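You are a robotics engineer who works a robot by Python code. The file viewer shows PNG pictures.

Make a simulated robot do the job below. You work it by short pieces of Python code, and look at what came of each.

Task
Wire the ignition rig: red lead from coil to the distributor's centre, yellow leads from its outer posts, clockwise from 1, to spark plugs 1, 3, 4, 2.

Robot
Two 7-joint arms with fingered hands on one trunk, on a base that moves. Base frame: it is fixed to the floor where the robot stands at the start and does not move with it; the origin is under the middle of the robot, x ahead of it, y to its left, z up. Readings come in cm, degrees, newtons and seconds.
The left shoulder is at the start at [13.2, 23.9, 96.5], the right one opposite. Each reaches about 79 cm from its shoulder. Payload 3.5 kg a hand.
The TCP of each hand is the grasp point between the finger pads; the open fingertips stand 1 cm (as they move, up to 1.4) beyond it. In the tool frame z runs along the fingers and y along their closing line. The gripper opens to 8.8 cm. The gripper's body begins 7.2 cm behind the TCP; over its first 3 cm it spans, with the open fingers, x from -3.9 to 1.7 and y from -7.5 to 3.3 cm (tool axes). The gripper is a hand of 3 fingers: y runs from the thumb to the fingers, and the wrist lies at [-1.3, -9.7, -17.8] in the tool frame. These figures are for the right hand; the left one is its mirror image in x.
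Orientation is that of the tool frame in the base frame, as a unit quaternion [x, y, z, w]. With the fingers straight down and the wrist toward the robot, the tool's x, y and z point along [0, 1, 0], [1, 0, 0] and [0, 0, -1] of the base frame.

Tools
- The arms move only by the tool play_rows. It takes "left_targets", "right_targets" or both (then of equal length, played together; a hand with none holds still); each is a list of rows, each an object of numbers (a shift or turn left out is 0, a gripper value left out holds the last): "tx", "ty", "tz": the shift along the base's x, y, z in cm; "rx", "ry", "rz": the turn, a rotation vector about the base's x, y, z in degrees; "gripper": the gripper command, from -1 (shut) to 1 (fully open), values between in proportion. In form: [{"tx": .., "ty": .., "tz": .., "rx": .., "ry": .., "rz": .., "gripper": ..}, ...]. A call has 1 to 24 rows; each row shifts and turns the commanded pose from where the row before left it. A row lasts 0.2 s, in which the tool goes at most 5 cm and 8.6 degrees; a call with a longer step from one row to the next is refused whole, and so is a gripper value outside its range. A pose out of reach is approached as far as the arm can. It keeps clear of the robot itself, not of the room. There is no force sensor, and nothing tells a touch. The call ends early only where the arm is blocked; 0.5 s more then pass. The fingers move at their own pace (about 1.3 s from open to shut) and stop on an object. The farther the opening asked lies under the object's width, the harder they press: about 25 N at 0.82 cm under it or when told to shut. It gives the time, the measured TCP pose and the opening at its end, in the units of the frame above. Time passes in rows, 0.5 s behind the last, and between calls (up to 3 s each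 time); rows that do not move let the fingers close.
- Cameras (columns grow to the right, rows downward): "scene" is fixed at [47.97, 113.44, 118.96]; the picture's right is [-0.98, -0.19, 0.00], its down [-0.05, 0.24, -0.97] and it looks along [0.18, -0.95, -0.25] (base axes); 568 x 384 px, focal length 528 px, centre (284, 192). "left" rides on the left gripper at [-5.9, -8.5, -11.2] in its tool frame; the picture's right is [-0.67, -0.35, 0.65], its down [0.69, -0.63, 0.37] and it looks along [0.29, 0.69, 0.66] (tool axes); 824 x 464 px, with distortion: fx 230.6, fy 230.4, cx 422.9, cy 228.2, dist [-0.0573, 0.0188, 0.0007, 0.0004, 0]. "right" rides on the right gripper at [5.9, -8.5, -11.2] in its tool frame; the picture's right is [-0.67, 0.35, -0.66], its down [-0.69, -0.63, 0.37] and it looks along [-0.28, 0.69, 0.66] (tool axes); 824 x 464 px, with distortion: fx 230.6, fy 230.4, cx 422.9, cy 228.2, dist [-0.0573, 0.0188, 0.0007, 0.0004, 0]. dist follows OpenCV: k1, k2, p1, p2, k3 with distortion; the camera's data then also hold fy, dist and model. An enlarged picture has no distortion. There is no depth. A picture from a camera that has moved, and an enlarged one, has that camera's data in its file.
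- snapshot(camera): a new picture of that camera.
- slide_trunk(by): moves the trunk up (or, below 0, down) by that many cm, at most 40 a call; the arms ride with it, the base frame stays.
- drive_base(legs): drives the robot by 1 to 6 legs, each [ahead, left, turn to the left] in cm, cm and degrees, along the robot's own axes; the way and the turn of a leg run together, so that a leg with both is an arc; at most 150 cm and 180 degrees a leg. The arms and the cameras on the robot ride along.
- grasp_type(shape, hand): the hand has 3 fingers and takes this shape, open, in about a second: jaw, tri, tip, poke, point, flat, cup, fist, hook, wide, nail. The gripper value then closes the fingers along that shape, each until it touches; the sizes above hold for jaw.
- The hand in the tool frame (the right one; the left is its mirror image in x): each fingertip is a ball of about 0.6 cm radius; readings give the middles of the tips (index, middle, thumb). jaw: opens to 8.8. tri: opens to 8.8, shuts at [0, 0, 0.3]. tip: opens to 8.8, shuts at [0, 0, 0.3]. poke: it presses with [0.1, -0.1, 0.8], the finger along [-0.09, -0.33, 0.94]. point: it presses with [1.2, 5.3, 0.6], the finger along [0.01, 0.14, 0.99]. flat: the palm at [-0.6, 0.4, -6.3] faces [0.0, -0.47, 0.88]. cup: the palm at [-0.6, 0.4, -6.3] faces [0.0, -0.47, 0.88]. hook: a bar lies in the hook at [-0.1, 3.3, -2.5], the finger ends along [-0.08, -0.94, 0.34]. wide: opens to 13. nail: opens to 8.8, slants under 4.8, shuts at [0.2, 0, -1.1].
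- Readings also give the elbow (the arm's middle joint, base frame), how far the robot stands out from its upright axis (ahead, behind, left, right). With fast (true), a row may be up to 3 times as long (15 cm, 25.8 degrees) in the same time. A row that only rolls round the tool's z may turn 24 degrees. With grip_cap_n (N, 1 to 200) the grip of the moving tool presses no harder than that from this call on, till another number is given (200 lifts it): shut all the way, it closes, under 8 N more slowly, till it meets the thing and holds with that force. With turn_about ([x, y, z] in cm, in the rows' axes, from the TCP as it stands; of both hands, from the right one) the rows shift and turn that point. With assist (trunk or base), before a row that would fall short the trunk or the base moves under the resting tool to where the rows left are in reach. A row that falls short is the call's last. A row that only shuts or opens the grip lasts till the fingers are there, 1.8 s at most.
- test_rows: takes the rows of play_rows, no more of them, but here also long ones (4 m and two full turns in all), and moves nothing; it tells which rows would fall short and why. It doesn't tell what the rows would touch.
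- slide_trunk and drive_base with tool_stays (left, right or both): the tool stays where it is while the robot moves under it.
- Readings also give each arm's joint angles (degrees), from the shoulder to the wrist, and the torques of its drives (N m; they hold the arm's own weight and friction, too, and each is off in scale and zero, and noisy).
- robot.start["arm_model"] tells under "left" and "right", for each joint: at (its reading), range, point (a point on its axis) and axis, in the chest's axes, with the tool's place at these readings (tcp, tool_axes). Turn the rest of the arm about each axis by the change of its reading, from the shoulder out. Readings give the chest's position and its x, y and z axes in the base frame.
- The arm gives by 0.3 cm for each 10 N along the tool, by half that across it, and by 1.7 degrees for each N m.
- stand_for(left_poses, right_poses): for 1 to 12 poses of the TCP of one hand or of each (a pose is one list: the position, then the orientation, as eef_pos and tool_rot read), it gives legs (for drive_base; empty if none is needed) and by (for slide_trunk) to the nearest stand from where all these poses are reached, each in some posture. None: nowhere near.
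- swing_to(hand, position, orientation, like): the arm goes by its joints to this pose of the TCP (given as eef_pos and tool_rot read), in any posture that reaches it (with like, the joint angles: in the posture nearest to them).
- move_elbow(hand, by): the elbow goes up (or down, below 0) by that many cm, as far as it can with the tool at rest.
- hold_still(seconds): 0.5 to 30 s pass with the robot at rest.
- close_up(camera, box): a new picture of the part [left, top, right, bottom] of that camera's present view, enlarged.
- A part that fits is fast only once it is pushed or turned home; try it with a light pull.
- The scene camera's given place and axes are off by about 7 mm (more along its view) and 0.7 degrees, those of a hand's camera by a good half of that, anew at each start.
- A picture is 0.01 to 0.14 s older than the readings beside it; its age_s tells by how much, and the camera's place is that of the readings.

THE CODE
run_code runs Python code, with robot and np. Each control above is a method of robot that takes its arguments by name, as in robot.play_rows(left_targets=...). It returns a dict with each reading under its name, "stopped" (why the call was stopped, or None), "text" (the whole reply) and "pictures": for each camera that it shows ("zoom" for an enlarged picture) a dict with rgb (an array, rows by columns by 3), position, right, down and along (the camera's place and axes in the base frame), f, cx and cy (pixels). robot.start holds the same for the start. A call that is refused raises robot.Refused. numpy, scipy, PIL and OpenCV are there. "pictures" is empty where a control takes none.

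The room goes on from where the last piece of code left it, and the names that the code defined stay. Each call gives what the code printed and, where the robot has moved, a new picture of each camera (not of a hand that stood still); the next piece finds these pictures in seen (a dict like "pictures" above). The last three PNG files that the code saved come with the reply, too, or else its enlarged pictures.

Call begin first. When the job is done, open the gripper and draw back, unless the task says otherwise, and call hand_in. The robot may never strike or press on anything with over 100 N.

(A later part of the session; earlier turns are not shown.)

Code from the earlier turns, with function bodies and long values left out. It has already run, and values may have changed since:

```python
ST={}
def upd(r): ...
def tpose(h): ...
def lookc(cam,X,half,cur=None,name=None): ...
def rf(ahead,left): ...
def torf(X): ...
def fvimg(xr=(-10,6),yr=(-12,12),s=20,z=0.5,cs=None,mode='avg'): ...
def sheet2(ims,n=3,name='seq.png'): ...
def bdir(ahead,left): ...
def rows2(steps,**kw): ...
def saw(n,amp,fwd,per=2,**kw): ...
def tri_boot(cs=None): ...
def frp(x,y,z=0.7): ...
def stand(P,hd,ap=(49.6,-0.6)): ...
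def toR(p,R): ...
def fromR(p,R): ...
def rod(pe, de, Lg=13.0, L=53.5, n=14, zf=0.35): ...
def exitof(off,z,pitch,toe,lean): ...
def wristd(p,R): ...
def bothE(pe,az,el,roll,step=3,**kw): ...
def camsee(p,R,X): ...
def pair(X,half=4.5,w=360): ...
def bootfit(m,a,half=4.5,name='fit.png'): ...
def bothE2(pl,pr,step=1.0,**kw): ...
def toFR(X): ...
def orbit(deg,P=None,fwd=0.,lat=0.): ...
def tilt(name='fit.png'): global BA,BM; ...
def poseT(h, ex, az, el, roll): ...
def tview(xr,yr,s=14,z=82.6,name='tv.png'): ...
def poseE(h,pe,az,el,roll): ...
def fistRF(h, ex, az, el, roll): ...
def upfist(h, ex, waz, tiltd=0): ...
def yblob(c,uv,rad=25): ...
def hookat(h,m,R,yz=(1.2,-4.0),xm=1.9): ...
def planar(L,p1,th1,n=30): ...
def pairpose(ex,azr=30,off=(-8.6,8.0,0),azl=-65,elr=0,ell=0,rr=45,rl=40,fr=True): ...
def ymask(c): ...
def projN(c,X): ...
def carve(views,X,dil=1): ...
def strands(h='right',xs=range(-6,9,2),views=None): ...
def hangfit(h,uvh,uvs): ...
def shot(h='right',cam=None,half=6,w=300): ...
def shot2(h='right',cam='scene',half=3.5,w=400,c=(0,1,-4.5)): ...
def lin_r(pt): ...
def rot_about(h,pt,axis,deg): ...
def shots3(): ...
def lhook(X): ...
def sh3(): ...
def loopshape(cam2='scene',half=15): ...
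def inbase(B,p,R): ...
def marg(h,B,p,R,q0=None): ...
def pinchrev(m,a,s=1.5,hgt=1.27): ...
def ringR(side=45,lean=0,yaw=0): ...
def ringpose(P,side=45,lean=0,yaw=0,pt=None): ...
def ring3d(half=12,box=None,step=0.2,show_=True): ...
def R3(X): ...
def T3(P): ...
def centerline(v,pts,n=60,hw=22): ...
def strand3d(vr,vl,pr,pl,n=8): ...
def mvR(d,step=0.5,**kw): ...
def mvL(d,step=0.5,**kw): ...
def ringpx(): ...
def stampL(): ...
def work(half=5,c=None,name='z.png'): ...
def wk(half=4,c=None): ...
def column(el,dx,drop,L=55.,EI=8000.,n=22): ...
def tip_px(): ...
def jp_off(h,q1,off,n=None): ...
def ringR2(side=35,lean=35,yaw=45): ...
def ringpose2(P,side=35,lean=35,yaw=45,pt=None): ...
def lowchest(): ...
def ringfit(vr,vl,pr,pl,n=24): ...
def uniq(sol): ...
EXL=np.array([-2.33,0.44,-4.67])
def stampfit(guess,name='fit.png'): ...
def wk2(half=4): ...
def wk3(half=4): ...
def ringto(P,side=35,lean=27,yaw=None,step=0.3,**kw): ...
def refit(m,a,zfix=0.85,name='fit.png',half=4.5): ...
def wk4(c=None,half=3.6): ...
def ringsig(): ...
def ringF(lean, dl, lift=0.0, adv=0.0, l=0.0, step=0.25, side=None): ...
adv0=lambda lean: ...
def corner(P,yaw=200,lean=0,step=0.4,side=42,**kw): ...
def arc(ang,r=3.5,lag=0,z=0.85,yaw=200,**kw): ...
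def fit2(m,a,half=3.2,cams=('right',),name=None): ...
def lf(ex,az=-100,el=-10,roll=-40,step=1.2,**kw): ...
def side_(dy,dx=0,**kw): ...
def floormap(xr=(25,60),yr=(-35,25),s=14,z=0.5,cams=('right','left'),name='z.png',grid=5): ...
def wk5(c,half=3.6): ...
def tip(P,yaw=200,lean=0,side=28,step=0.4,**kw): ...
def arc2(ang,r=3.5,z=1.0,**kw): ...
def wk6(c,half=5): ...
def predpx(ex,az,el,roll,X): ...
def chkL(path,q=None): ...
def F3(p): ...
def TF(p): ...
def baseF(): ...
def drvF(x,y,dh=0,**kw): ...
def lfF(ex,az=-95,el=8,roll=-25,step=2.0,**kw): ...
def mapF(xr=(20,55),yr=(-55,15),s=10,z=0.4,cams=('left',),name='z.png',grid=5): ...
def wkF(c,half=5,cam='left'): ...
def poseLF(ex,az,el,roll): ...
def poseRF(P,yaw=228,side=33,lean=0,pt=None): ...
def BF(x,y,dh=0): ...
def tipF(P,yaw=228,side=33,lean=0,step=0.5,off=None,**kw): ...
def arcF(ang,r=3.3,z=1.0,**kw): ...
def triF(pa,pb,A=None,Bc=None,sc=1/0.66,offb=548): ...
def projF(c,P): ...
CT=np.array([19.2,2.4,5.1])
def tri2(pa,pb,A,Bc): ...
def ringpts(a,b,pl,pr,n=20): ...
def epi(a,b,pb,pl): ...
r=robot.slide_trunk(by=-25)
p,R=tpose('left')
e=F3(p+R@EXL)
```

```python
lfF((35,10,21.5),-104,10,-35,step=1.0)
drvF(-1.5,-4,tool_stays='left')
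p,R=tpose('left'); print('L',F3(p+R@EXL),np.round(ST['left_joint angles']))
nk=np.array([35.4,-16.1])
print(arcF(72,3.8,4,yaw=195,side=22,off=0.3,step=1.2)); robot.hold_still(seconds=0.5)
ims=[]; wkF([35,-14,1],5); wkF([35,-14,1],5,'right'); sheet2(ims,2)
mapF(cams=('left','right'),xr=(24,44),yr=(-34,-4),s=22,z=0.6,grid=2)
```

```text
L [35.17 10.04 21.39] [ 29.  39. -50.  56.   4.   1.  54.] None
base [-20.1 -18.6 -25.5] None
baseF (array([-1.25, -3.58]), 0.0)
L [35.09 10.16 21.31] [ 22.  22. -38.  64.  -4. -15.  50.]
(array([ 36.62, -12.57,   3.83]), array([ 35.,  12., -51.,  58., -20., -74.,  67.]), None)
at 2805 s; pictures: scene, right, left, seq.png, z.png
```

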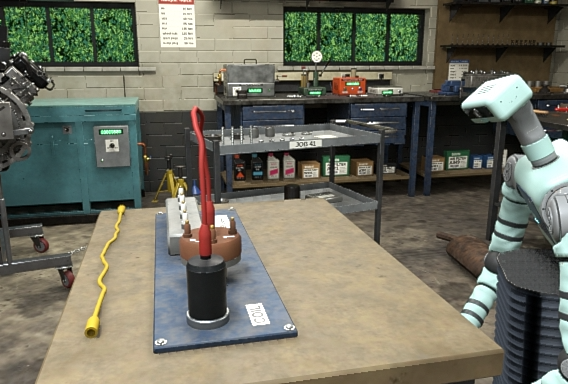

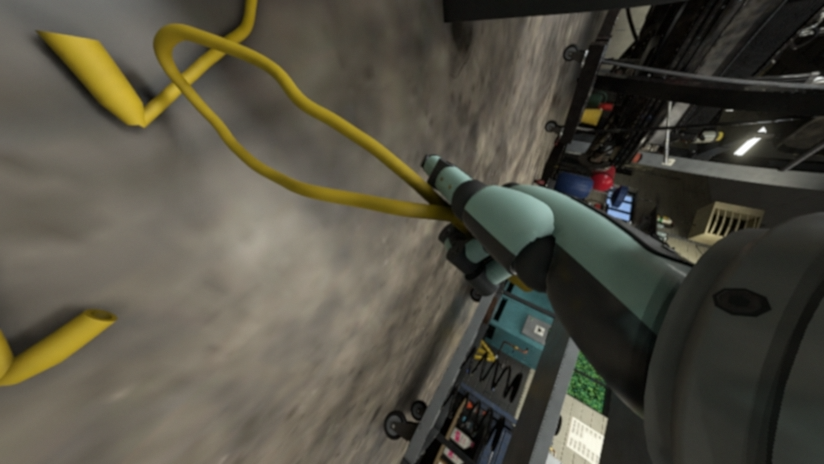

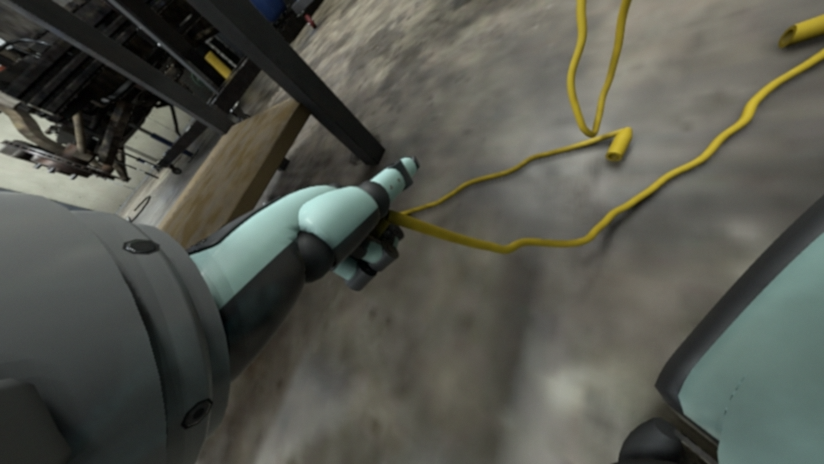

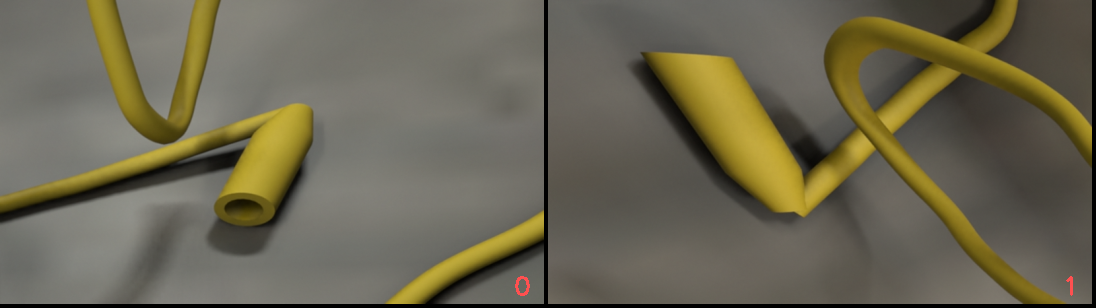

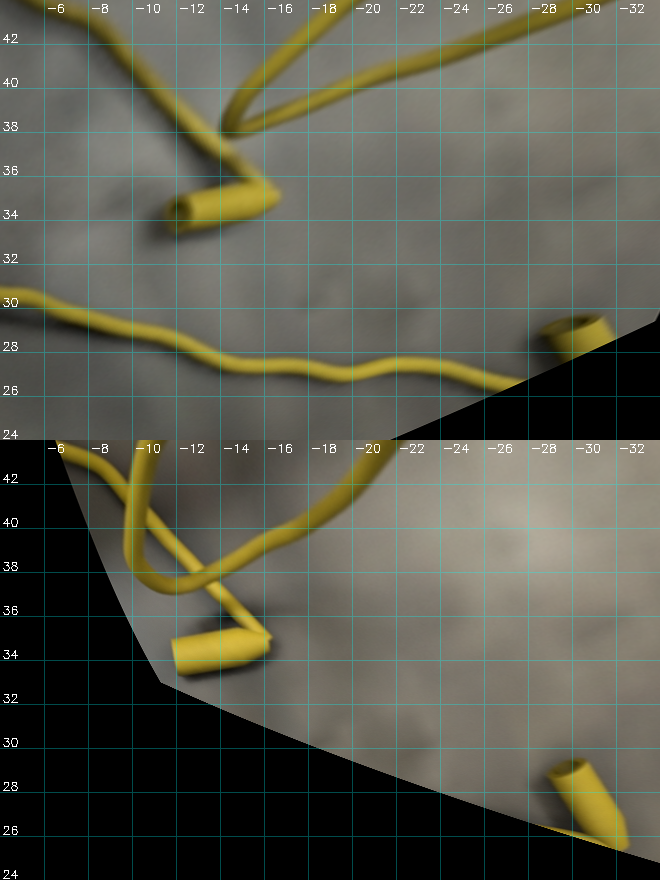

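```python
nk=np.array([35.0,-16.1]); ims=[]
print(arcF(74,3.2,3.5,yaw=200,side=20,off=0.3,step=0.5)); print(arcF(74,3.2,1.15,yaw=200,side=20,off=0.3,step=0.3))
for th in (95,115,130,142):
    print(arcF(th,2.9,1.1,yaw=th+122,side=20,off=0.3,step=0.15)); wkF([33.5,-15,1],5)
sheet2(ims,2)
```

```text
(array([ 35.78, -13.08,   3.39]), array([ 35.,  13., -53.,  58., -22., -74.,  66.]), None)
(array([ 35.76, -13.  ,   1.09]), array([ 38.,   9., -55.,  47., -26., -69.,  71.]), None)
(array([ 34.89, -13.19,   1.23]), array([ 41.,  13., -65.,  49., -28., -60.,  65.]), None)
(array([ 33.84, -13.57,   0.88]), array([ 44.,  17., -75.,  51., -36., -49.,  60.]), None)
(array([ 33.18, -13.58,   1.18]), array([ 47.,  20., -84.,  53., -42., -42.,  60.]), None)
(array([ 32.72, -14.59,   0.97]), array([ 50.,  22., -89.,  53., -50., -35.,  60.]), None)
at 2822 s; pictures: scene, right, seq.png
```

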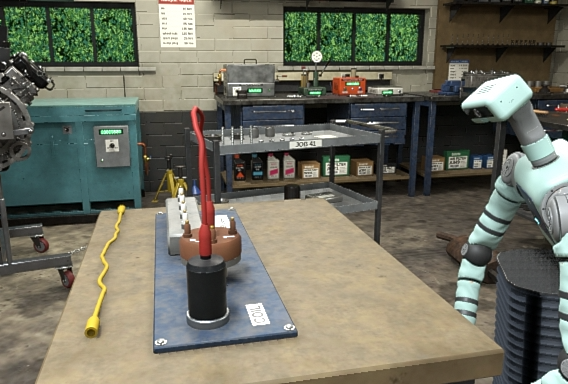

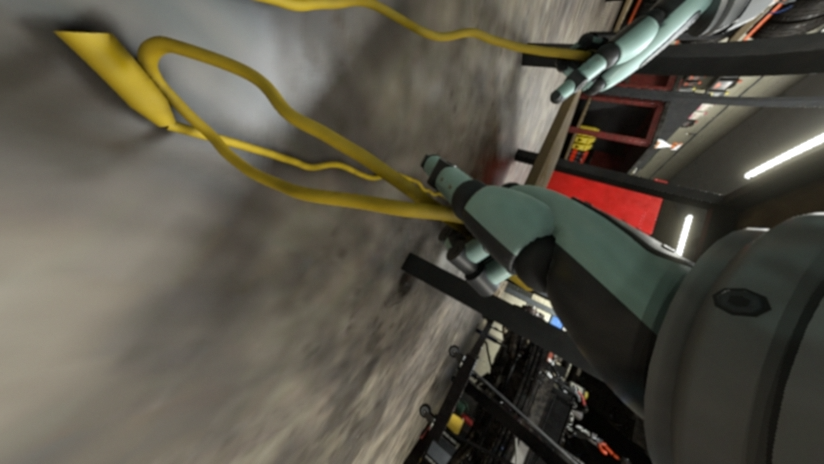

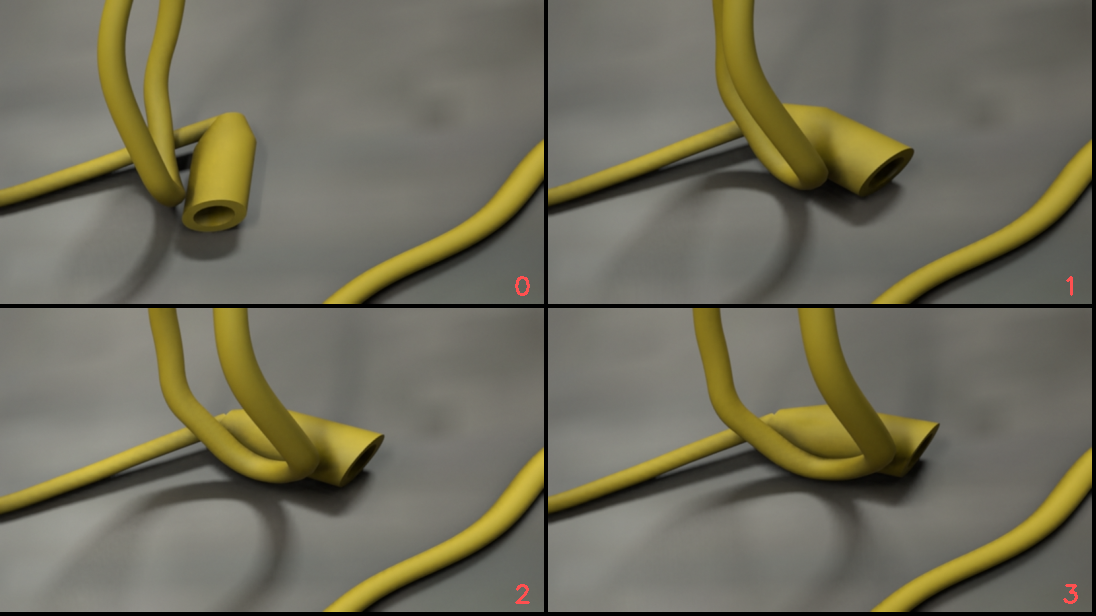

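```python
print(arcF(120,2.9,1.6,yaw=255,side=20,off=0.3,step=0.3)); print(arcF(90,2.2,3.5,yaw=245,side=26,off=0.3))
td=np.array([np.cos(np.radians(43)),np.sin(np.radians(43))]); tn=np.array([-td[1],td[0]])
P=nk+0.8*td-0.3*tn
print(tipF([P[0],P[1],2.6],yaw=224,step=0.6))
ims=[]
lfF((40,10,21),-110,10,-35,step=0.8); wkF([31,-17,1],7)
lfF((43,10.5,21),-113,11,-33,step=0.6); wkF([31,-17,1],7)
sheet2(ims,2)
mapF(cams=('left',),xr=(24,42),yr=(-34,-4),s=26,z=0.5,grid=2)
```

```text
(array([ 33.41, -13.87,   1.47]), array([ 48.,  21., -84.,  54., -41., -40.,  55.]), None)
(array([ 35.08, -13.57,   3.63]), array([ 51.,  25., -81.,  59., -26., -39.,  51.]), None)
(array([ 35.82, -15.87,   2.52]), array([ 48.,  26., -74.,  51., -20., -36.,  60.]), None)
L [39.74 10.18 21.12] [ 34.  26. -50.  56.   6. -12.  49.] None
L [43.12 10.31 20.84] [ 46.  28. -68.  48.  19.  -7.  50.] None
at 2832 s; pictures: scene, right, left, seq.png, z.png
```

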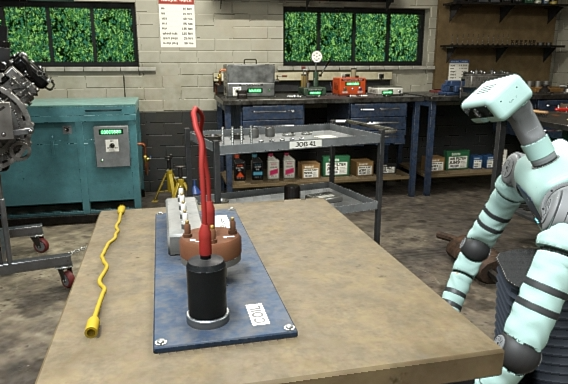

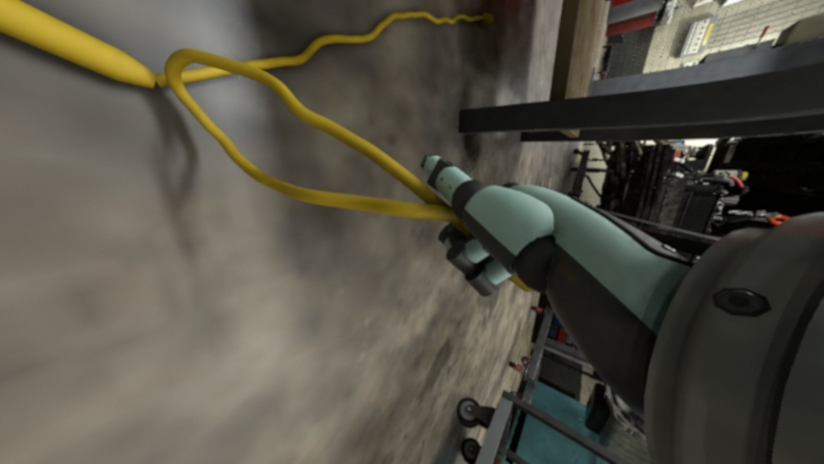

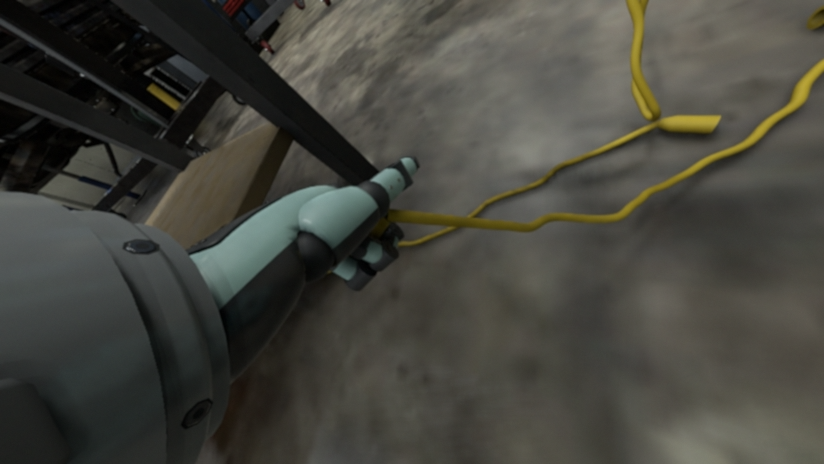

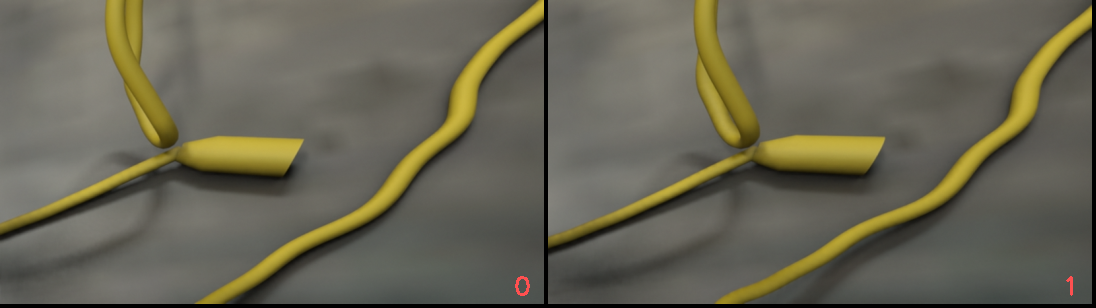

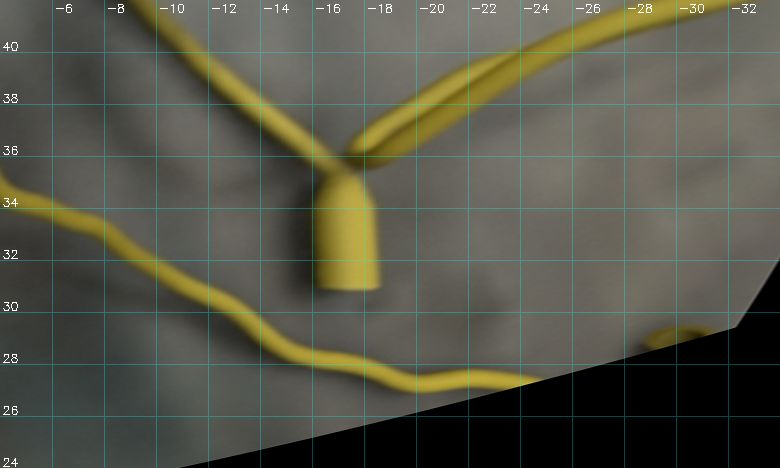

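```python
ims=[]
nk=np.array([35.2,-16.75])
print(tipF([P[0],P[1],2.1],yaw=224,step=0.3)); wkF([33.5,-17,1],4); wkF([35.5,-16.5,1],4,'right')
print(tipF([P[0],P[1],1.1],yaw=224,step=0.2)); wkF([33.5,-17,1],4); wkF([35.5,-16.5,1],4,'right')
sheet2(ims,2)
```

```text
(array([ 36.03, -15.75,   2.11]), array([ 48.,  25., -74.,  49., -22., -35.,  61.]), None)
(array([ 35.63, -15.88,   1.07]), array([ 48.,  22., -74.,  43., -27., -32.,  64.]), None)
at 2834 s; pictures: scene, right, seq.png
```

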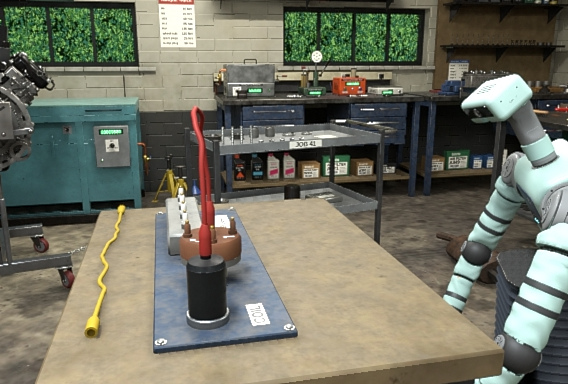

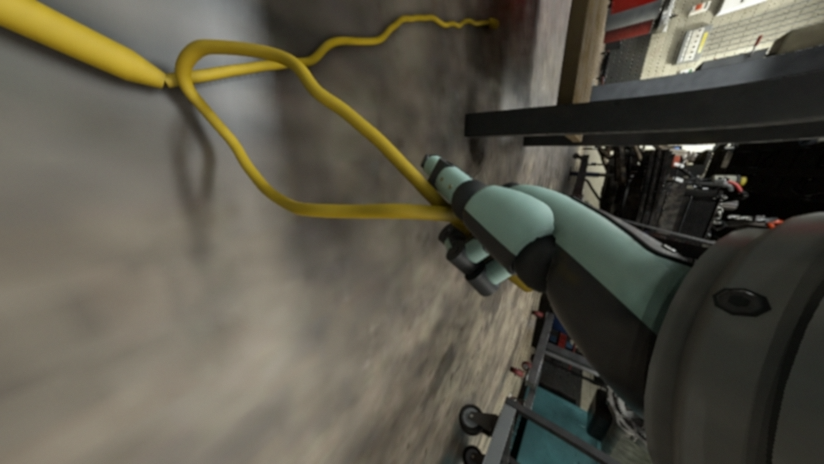

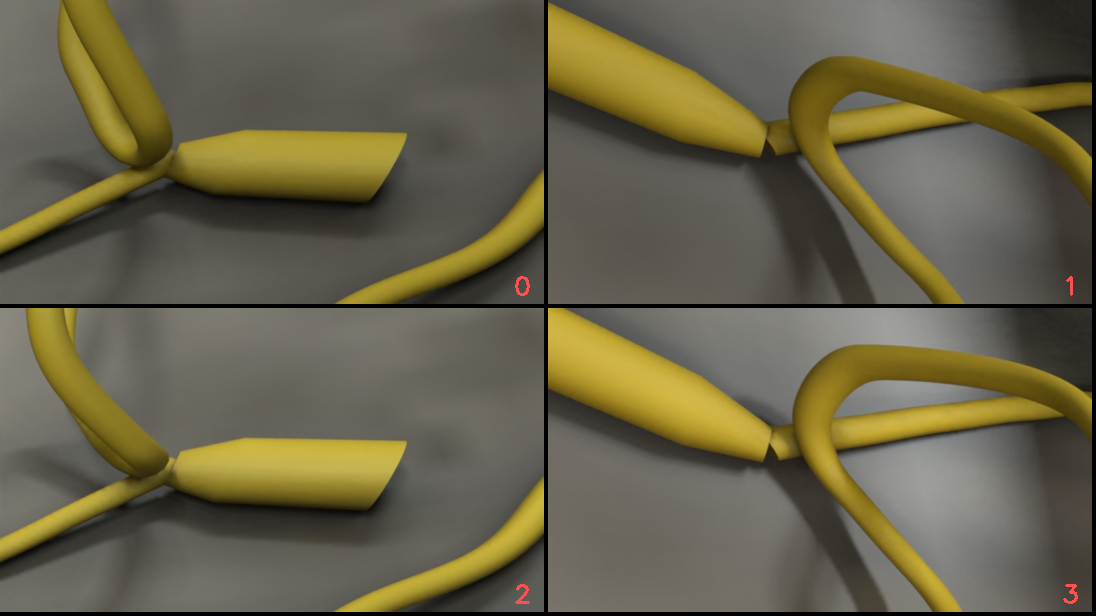

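```python
ims=[]
print(tipF([P[0],P[1],2.4],yaw=224,step=0.3))
P=P-0.55*tn
print(tipF([P[0],P[1],2.1],yaw=224,step=0.3)); wkF([33.5,-17,1],4); wkF([35.5,-16.5,1],4,'right')
print(tipF([P[0],P[1],1.1],yaw=224,step=0.2)); wkF([33.5,-17,1],4); wkF([35.5,-16.5,1],4,'right')
sheet2(ims,2)
```

```text
(array([ 35.81, -15.69,   2.4 ]), array([ 48.,  26., -73.,  50., -21., -35.,  60.]), None)
(array([ 36.15, -16.17,   2.27]), array([ 48.,  26., -73.,  49., -22., -34.,  60.]), None)
(array([ 36.03, -16.18,   1.01]), array([ 49.,  22., -73.,  42., -28., -30.,  64.]), None)
at 2839 s; pictures: scene, right, seq.png
```

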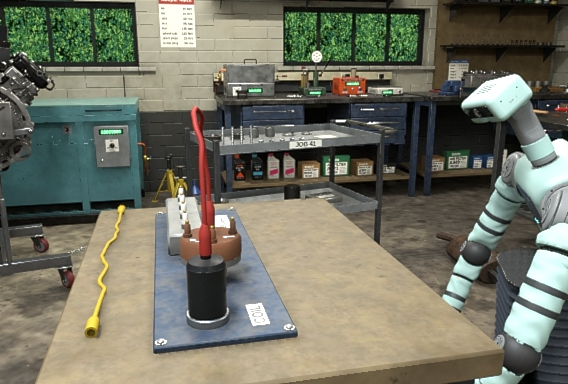

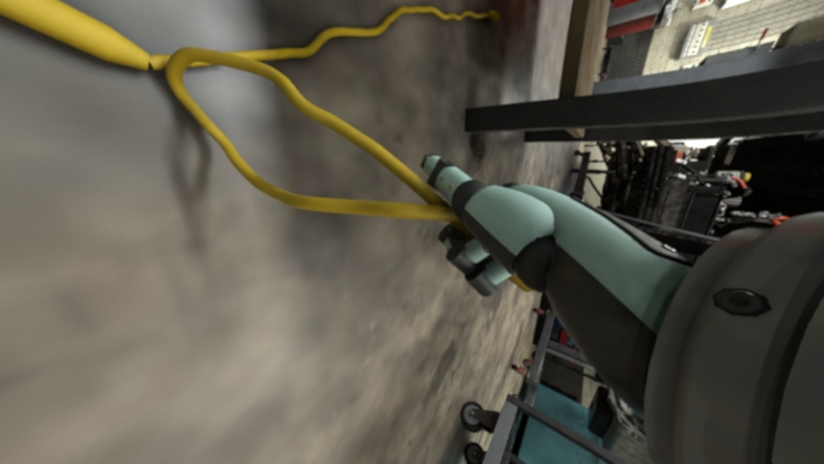

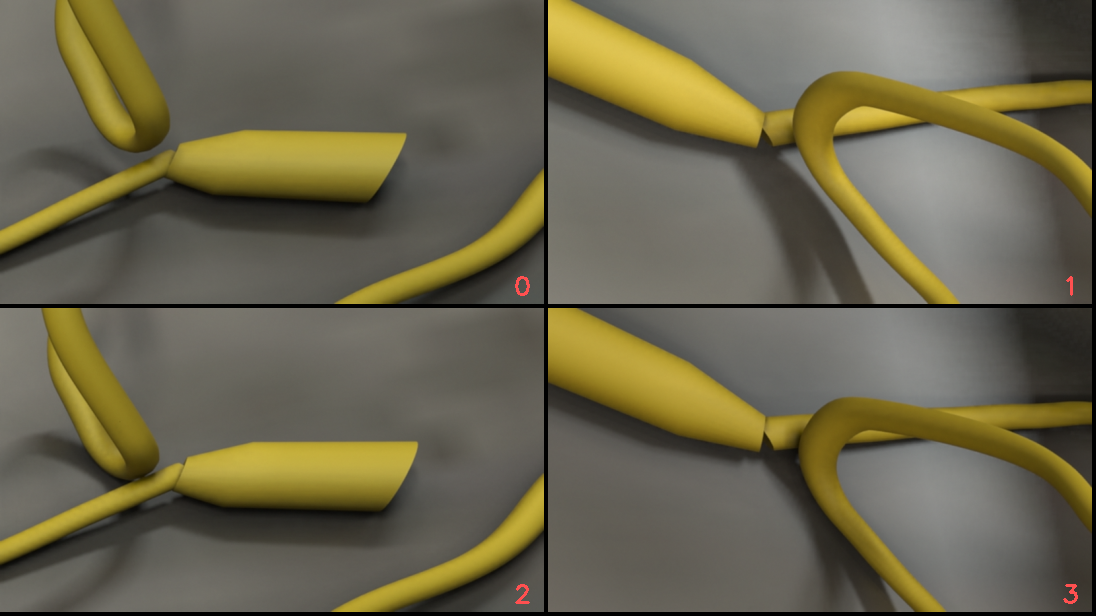

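```python
ims=[]
P=P-0.3*td
print(tipF([P[0],P[1],0.6],yaw=224,step=0.15)); wkF([33.5,-17,1],4); wkF([35.5,-16.5,1],4,'right')
print(tipF([P[0],P[1],0.2],yaw=224,step=0.15)); wkF([33.5,-17,1],4); wkF([35.5,-16.5,1],4,'right')
sheet2(ims,2)
```

```text
(array([ 35.98, -16.36,   0.56]), array([ 48.,  21., -72.,  39., -31., -30.,  67.]), None)
(array([ 35.99, -16.49,   0.13]), array([ 49.,  19., -72.,  35., -35., -28.,  70.]), None)
at 2841 s; pictures: scene, right, seq.png
```

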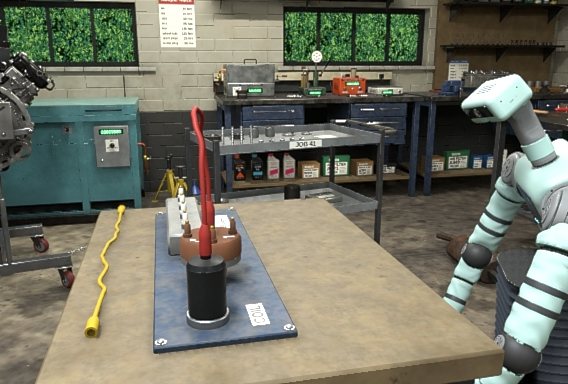

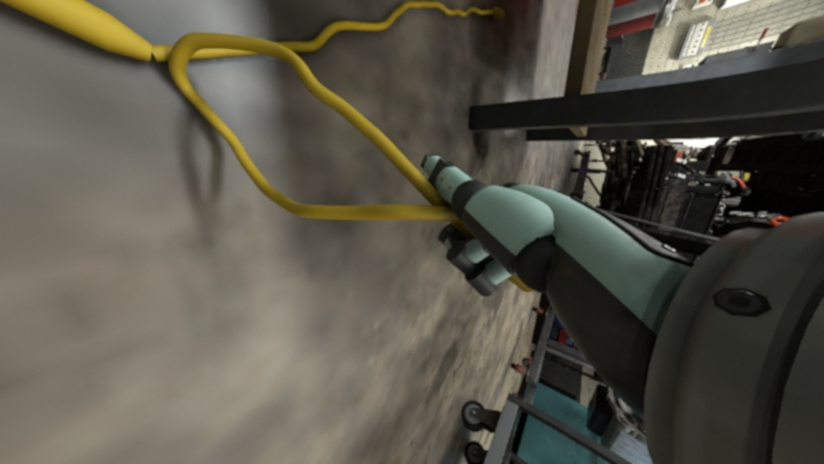

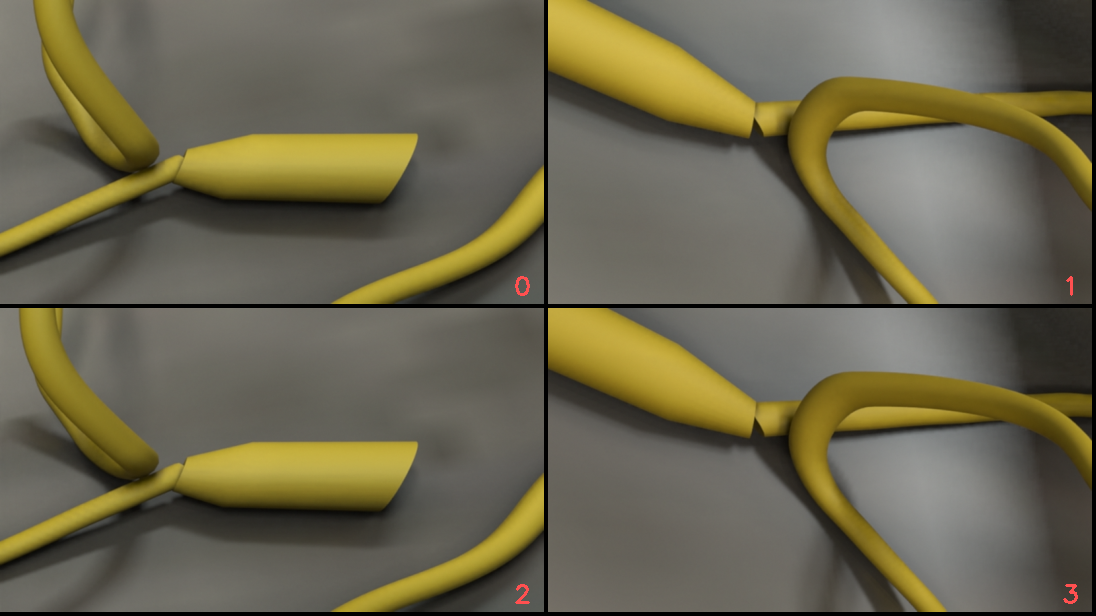

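```python
ims=[]
for dq in (0.9*tn,-0.9*td+0.4*tn):
    Q=P+dq; print(tipF([Q[0],Q[1],0.2],yaw=224,step=0.25)); wkF([33.5,-17,1],4); wkF([35.5,-16.5,1],4,'right')
sheet2(ims,2)
```

```text
(array([ 35.34, -15.71,   0.24]), array([ 48.,  19., -72.,  38., -33., -30.,  68.]), None)
(array([ 35.12, -16.68,   0.18]), array([ 48.,  20., -72.,  38., -34., -29.,  69.]), None)
at 2843 s; pictures: scene, right, seq.png
```

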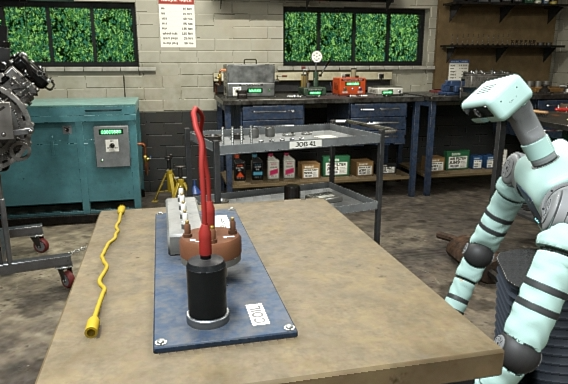

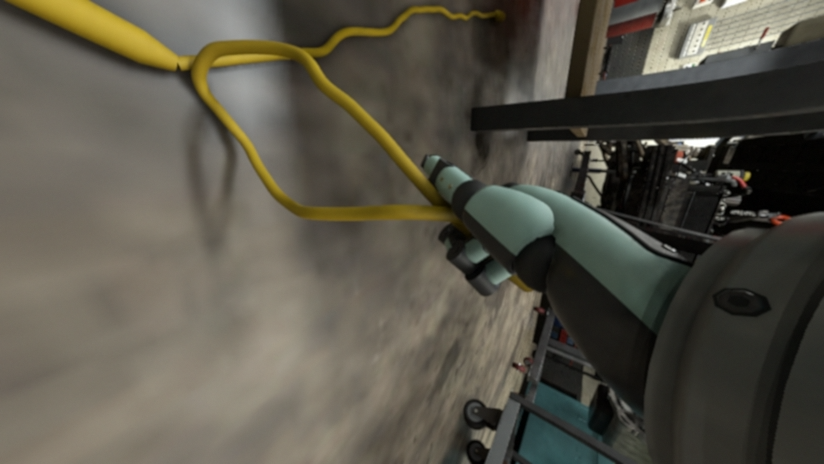

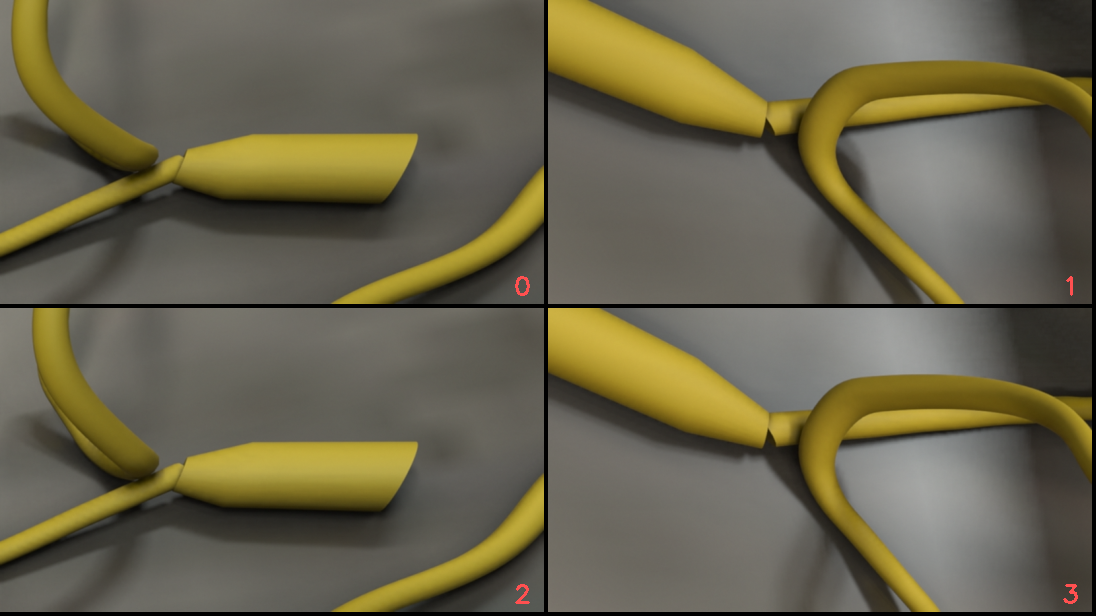

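```python
ims=[]
print(tipF([P[0],P[1],0.4],yaw=224,step=0.3)); print(tipF([P[0],P[1],3.0],yaw=224,step=0.4))
ch=CT-np.array([2.33,0.44,-4.67]); ch/=np.linalg.norm(ch)
for s_,l_ in [(33,0),(12,-6),(5,-8)]: print(s_,l_,np.round(ringR2(s_,l_,0)@ch,2))
nk=np.array([35.05,-16.6]); P=nk+0.8*td-0.6*tn
print(tipF([P[0],P[1],3.0],yaw=224,side=12,lean=-6,step=0.5)); print(tipF([P[0],P[1],2.3],yaw=224,side=12,lean=-6,step=0.3)); robot.hold_still(seconds=0.6)
wkF([33.5,-17,1],4); wkF([35.5,-16.5,1],4,'right'); sheet2(ims,2)
```

```text
(array([ 35.8 , -16.3 ,   0.41]), array([ 49.,  20., -72.,  38., -33., -28.,  67.]), None)
(array([ 36.13, -16.4 ,   3.09]), array([ 48.,  28., -74.,  53., -18., -37.,  60.]), None)
33 0 [ 0.14 -0.47 -0.87]
12 -6 [ 0.04 -0.13 -0.99]
5 -8 [ 0.   -0.01 -1.  ]
(array([ 36.03, -16.55,   3.01]), array([ 35.,  22., -69.,  61., -40., -68.,  72.]), None)
(array([ 36.03, -16.36,   2.31]), array([ 36.,  20., -69.,  58., -41., -67.,  73.]), None)
at 2851 s; pictures: scene, right, seq.png
```

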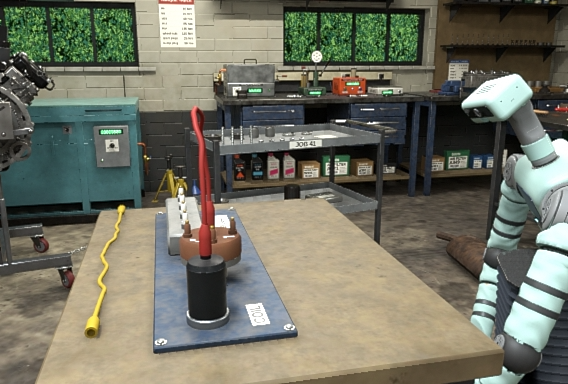

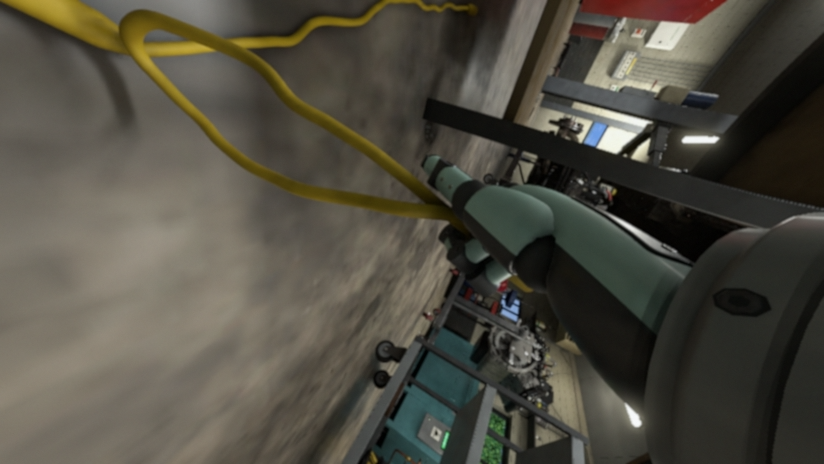

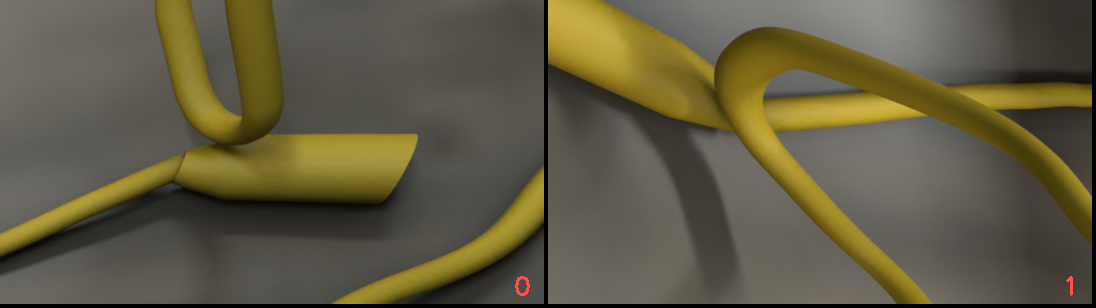

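```python
a=lookc('left',TF([33.5,-17,1]),4); b=lookc('right',TF([35.5,-16.5,1]),4)
S=1/0.66
Lp=[np.array(p)*S for p in [(172,0),(185,80),(205,118),(235,131),(260,110),(255,50),(247,0)]]
for pb in [(800,185),(765,148),(745,115),(738,85),(748,58)]:
    print(pb,epi(a,b,((pb[0]-548)*S,pb[1]*S),Lp))
print('neck',tri2(np.array((180,168))*S,(np.array((735,113))-[548,0])*S,a,b))
```

```text
(800, 185) (array([ 35.59, -17.49,   2.57]), array([0., 0.]), array([288.04, 135.91]))
(765, 148) (array([ 34.49, -17.15,   3.67]), array([0., 0.]), array([388.53, 101.79]))
(745, 115) (array([ 34.19, -16.67,   3.32]), array([0., 0.]), array([391.76, 140.51]))
(738, 85) (array([ 34.08, -16.12,   3.  ]), array([0.01, 0.01]), array([379.03, 179.19]))
(748, 58) (array([ 33.97, -15.57,   3.61]), array([0.09, 0.09]), array([386.03, 173.31]))
neck (array([ 34.92, -16.52,   0.7 ]), array([0.04, 0.04]))
at 2851 s; pictures: 4581_zoom.png, 4583_zoom.png
```

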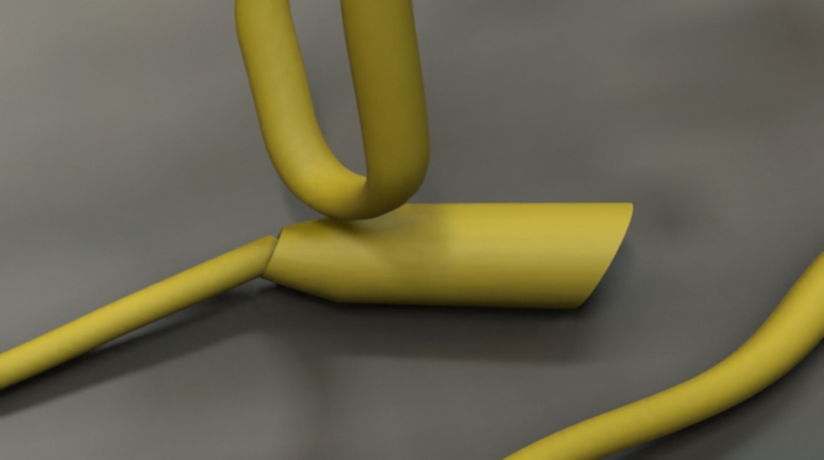

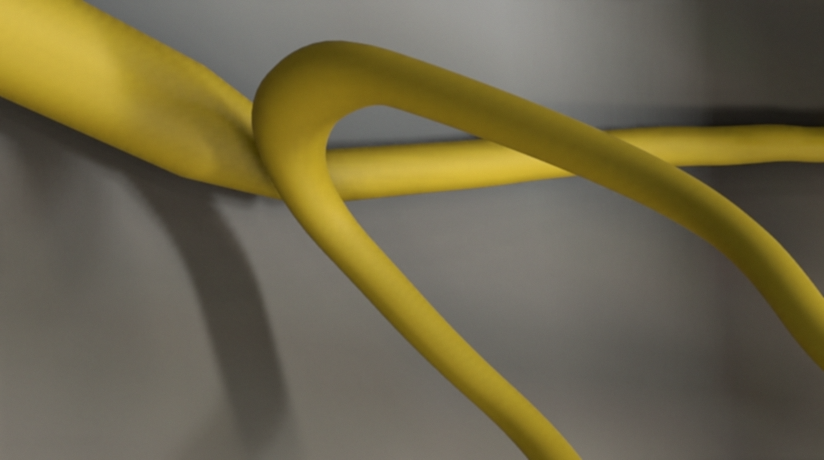

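```python
ims=[]
kw=dict(yaw=224,side=12,lean=-6)
P=np.array([36.03,-16.45])+[1.1,0.2]
print(tipF([P[0],P[1],2.1],step=0.25,**kw)); robot.hold_still(seconds=0.6); wkF([33.5,-17,1],4); wkF([35.5,-16.5,1],4,'right')
sheet2(ims,2)
```

```text
(array([ 37.1 , -16.57,   2.05]), array([ 37.,  19., -69.,  56., -41., -66.,  73.]), None)
at 2853 s; pictures: scene, right, seq.png
```

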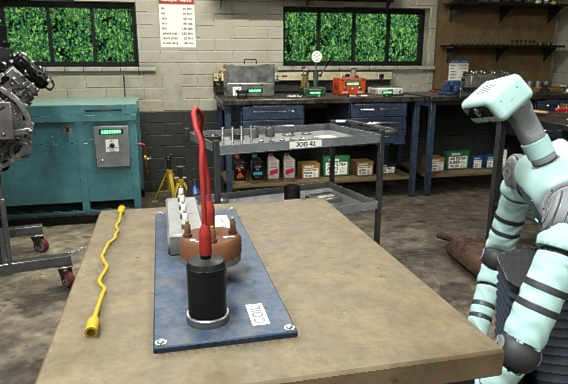

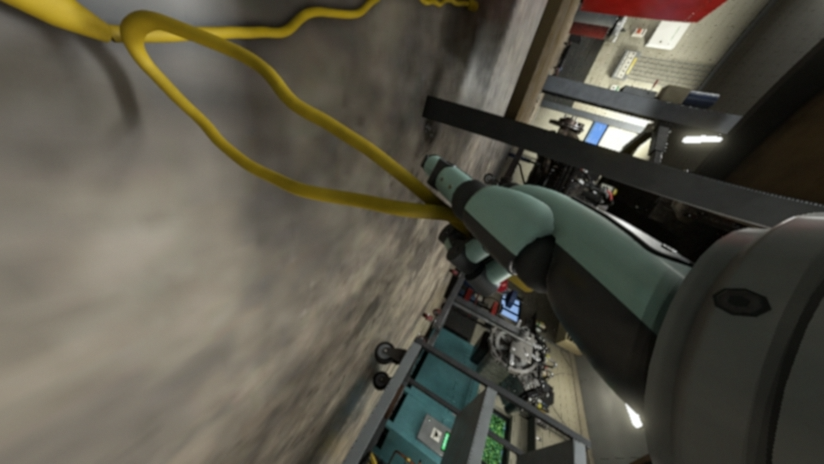

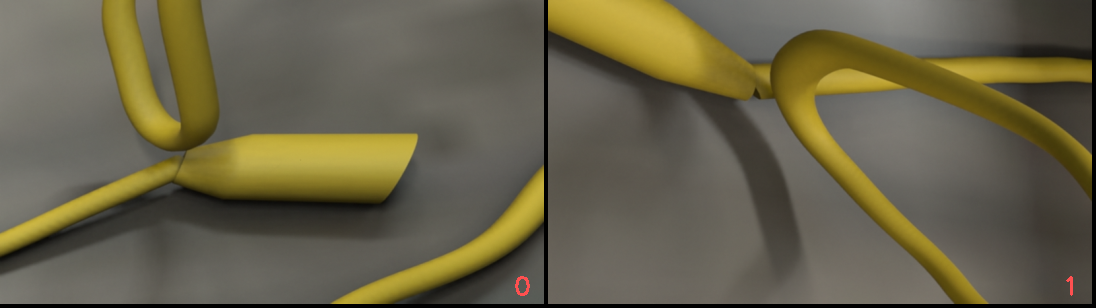

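```python
ims=[]
P=P+0.3*tn+0.15*td
print(tipF([P[0],P[1],2.0],step=0.25,**kw))
for z in (1.3,0.8):
    print(tipF([P[0],P[1],z],step=0.15,**kw)); wkF([33.5,-17,1],4); wkF([35.5,-16.5,1],4,'right')
sheet2(ims,2)
```

```text
(array([ 37.15, -15.82,   2.04]), array([ 37.,  18., -69.,  55., -41., -66.,  74.]), None)
(array([ 36.99, -15.67,   1.32]), array([ 38.,  17., -70.,  51., -43., -65.,  76.]), None)
(array([ 37.01, -16.03,   0.69]), array([ 38.,  16., -70.,  49., -44., -64.,  77.]), None)
at 2859 s; pictures: scene, right, seq.png
```

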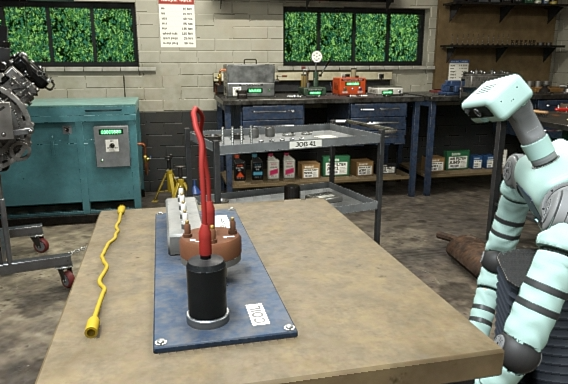

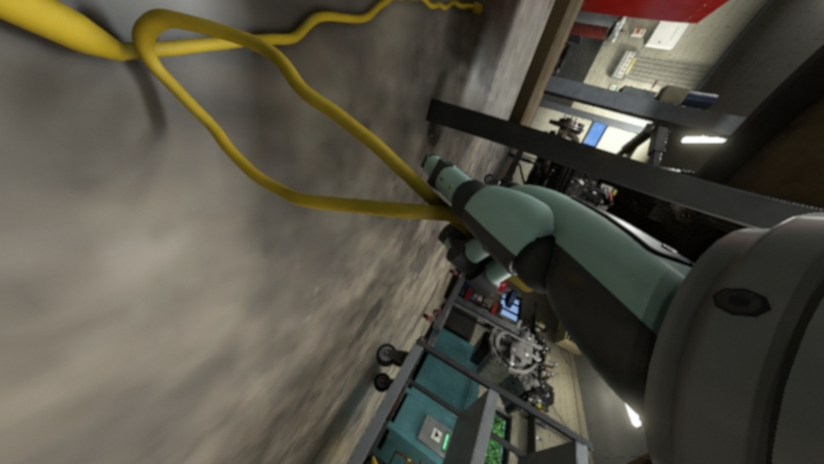

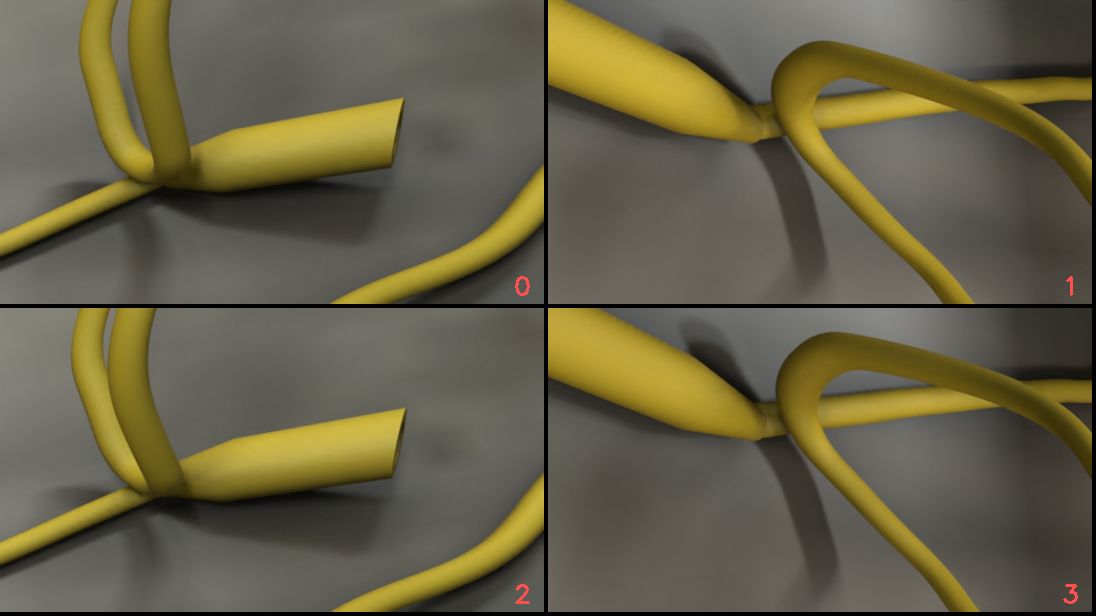

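```python
ims=[]
lfF((46,9.5,20.5),-116,10,-32,step=0.6); wkF([31,-17,1],5)
lfF((48.5,8.5,21),-118,10,-30,step=0.5); wkF([31,-17,1],5)
sheet2(ims,2)
mapF(cams=('left',),xr=(24,42),yr=(-34,-4),s=26,z=0.4,grid=2)
```

```text
L [45.95  9.41 20.55] [ 57.  24. -86.  36.  28.   1.  54.] None
L [48.68  8.68 20.9 ] [  67.   18. -114.   26.   34.    9.   70.] None
at 2865 s; pictures: scene, left, seq.png, z.png
```

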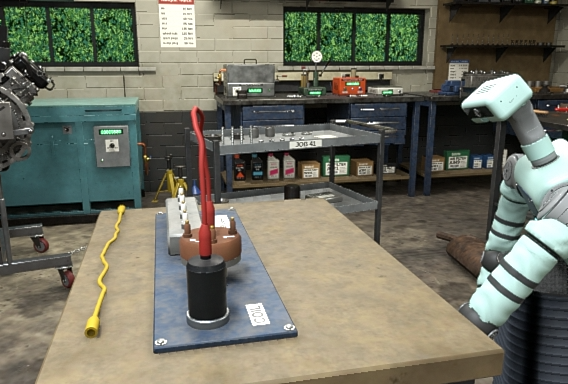

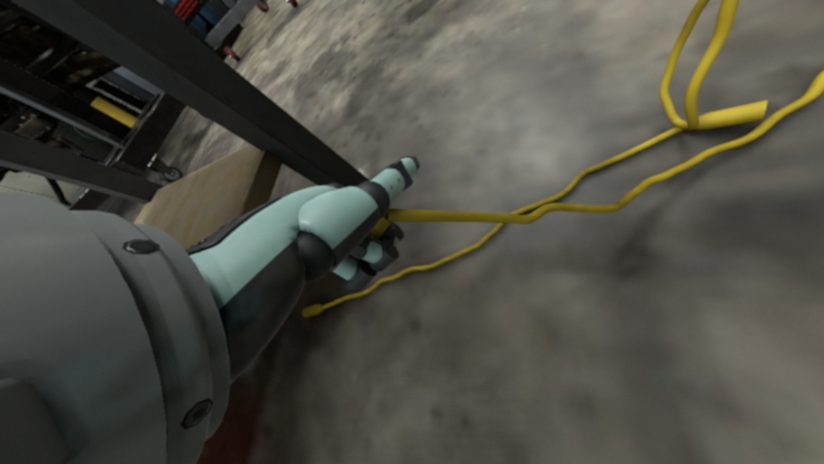

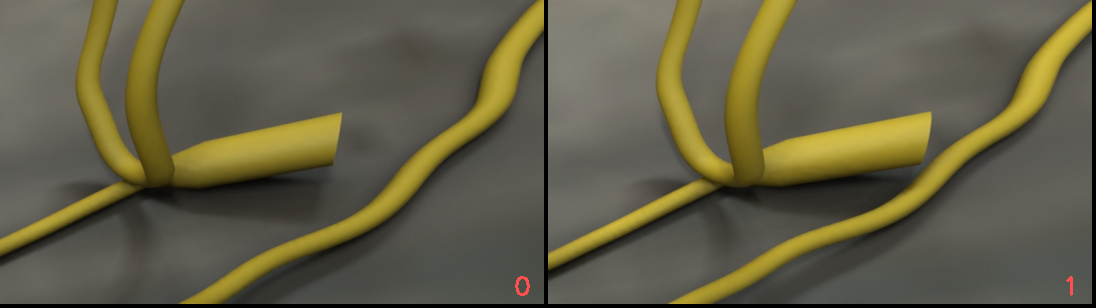

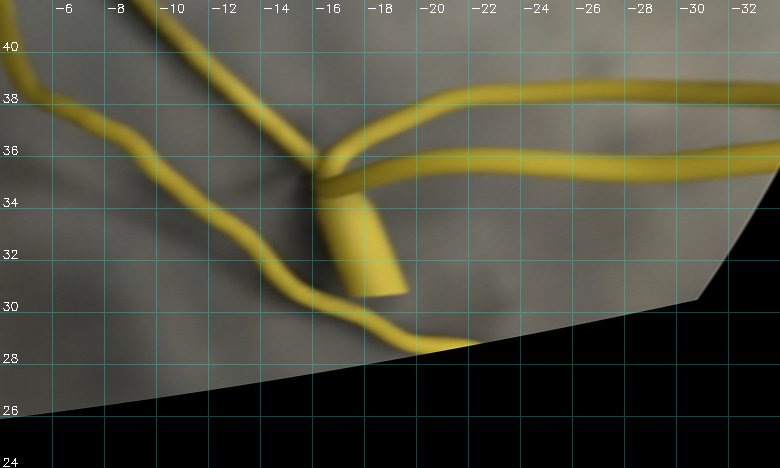

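```python
ims=[]
lfF((49.2,9.1,21),-118,9,-30,step=0.3); wkF([31.5,-17,1],3.5)
lfF((49.6,9.8,21.1),-118,8,-30,step=0.3); wkF([31.5,-17,1],3.5)
sheet2(ims,2)
mapF(cams=('left',),xr=(26,38),yr=(-24,-8),s=44,z=0.4,grid=2)
```

```text
L [49.03  9.13 21.15] [  67.   18. -115.   26.   34.    9.   70.] None
L [49.61  9.79 21.13] [  67.   18. -114.   25.   34.    8.   70.] None
at 2870 s; pictures: scene, left, seq.png, z.png
```

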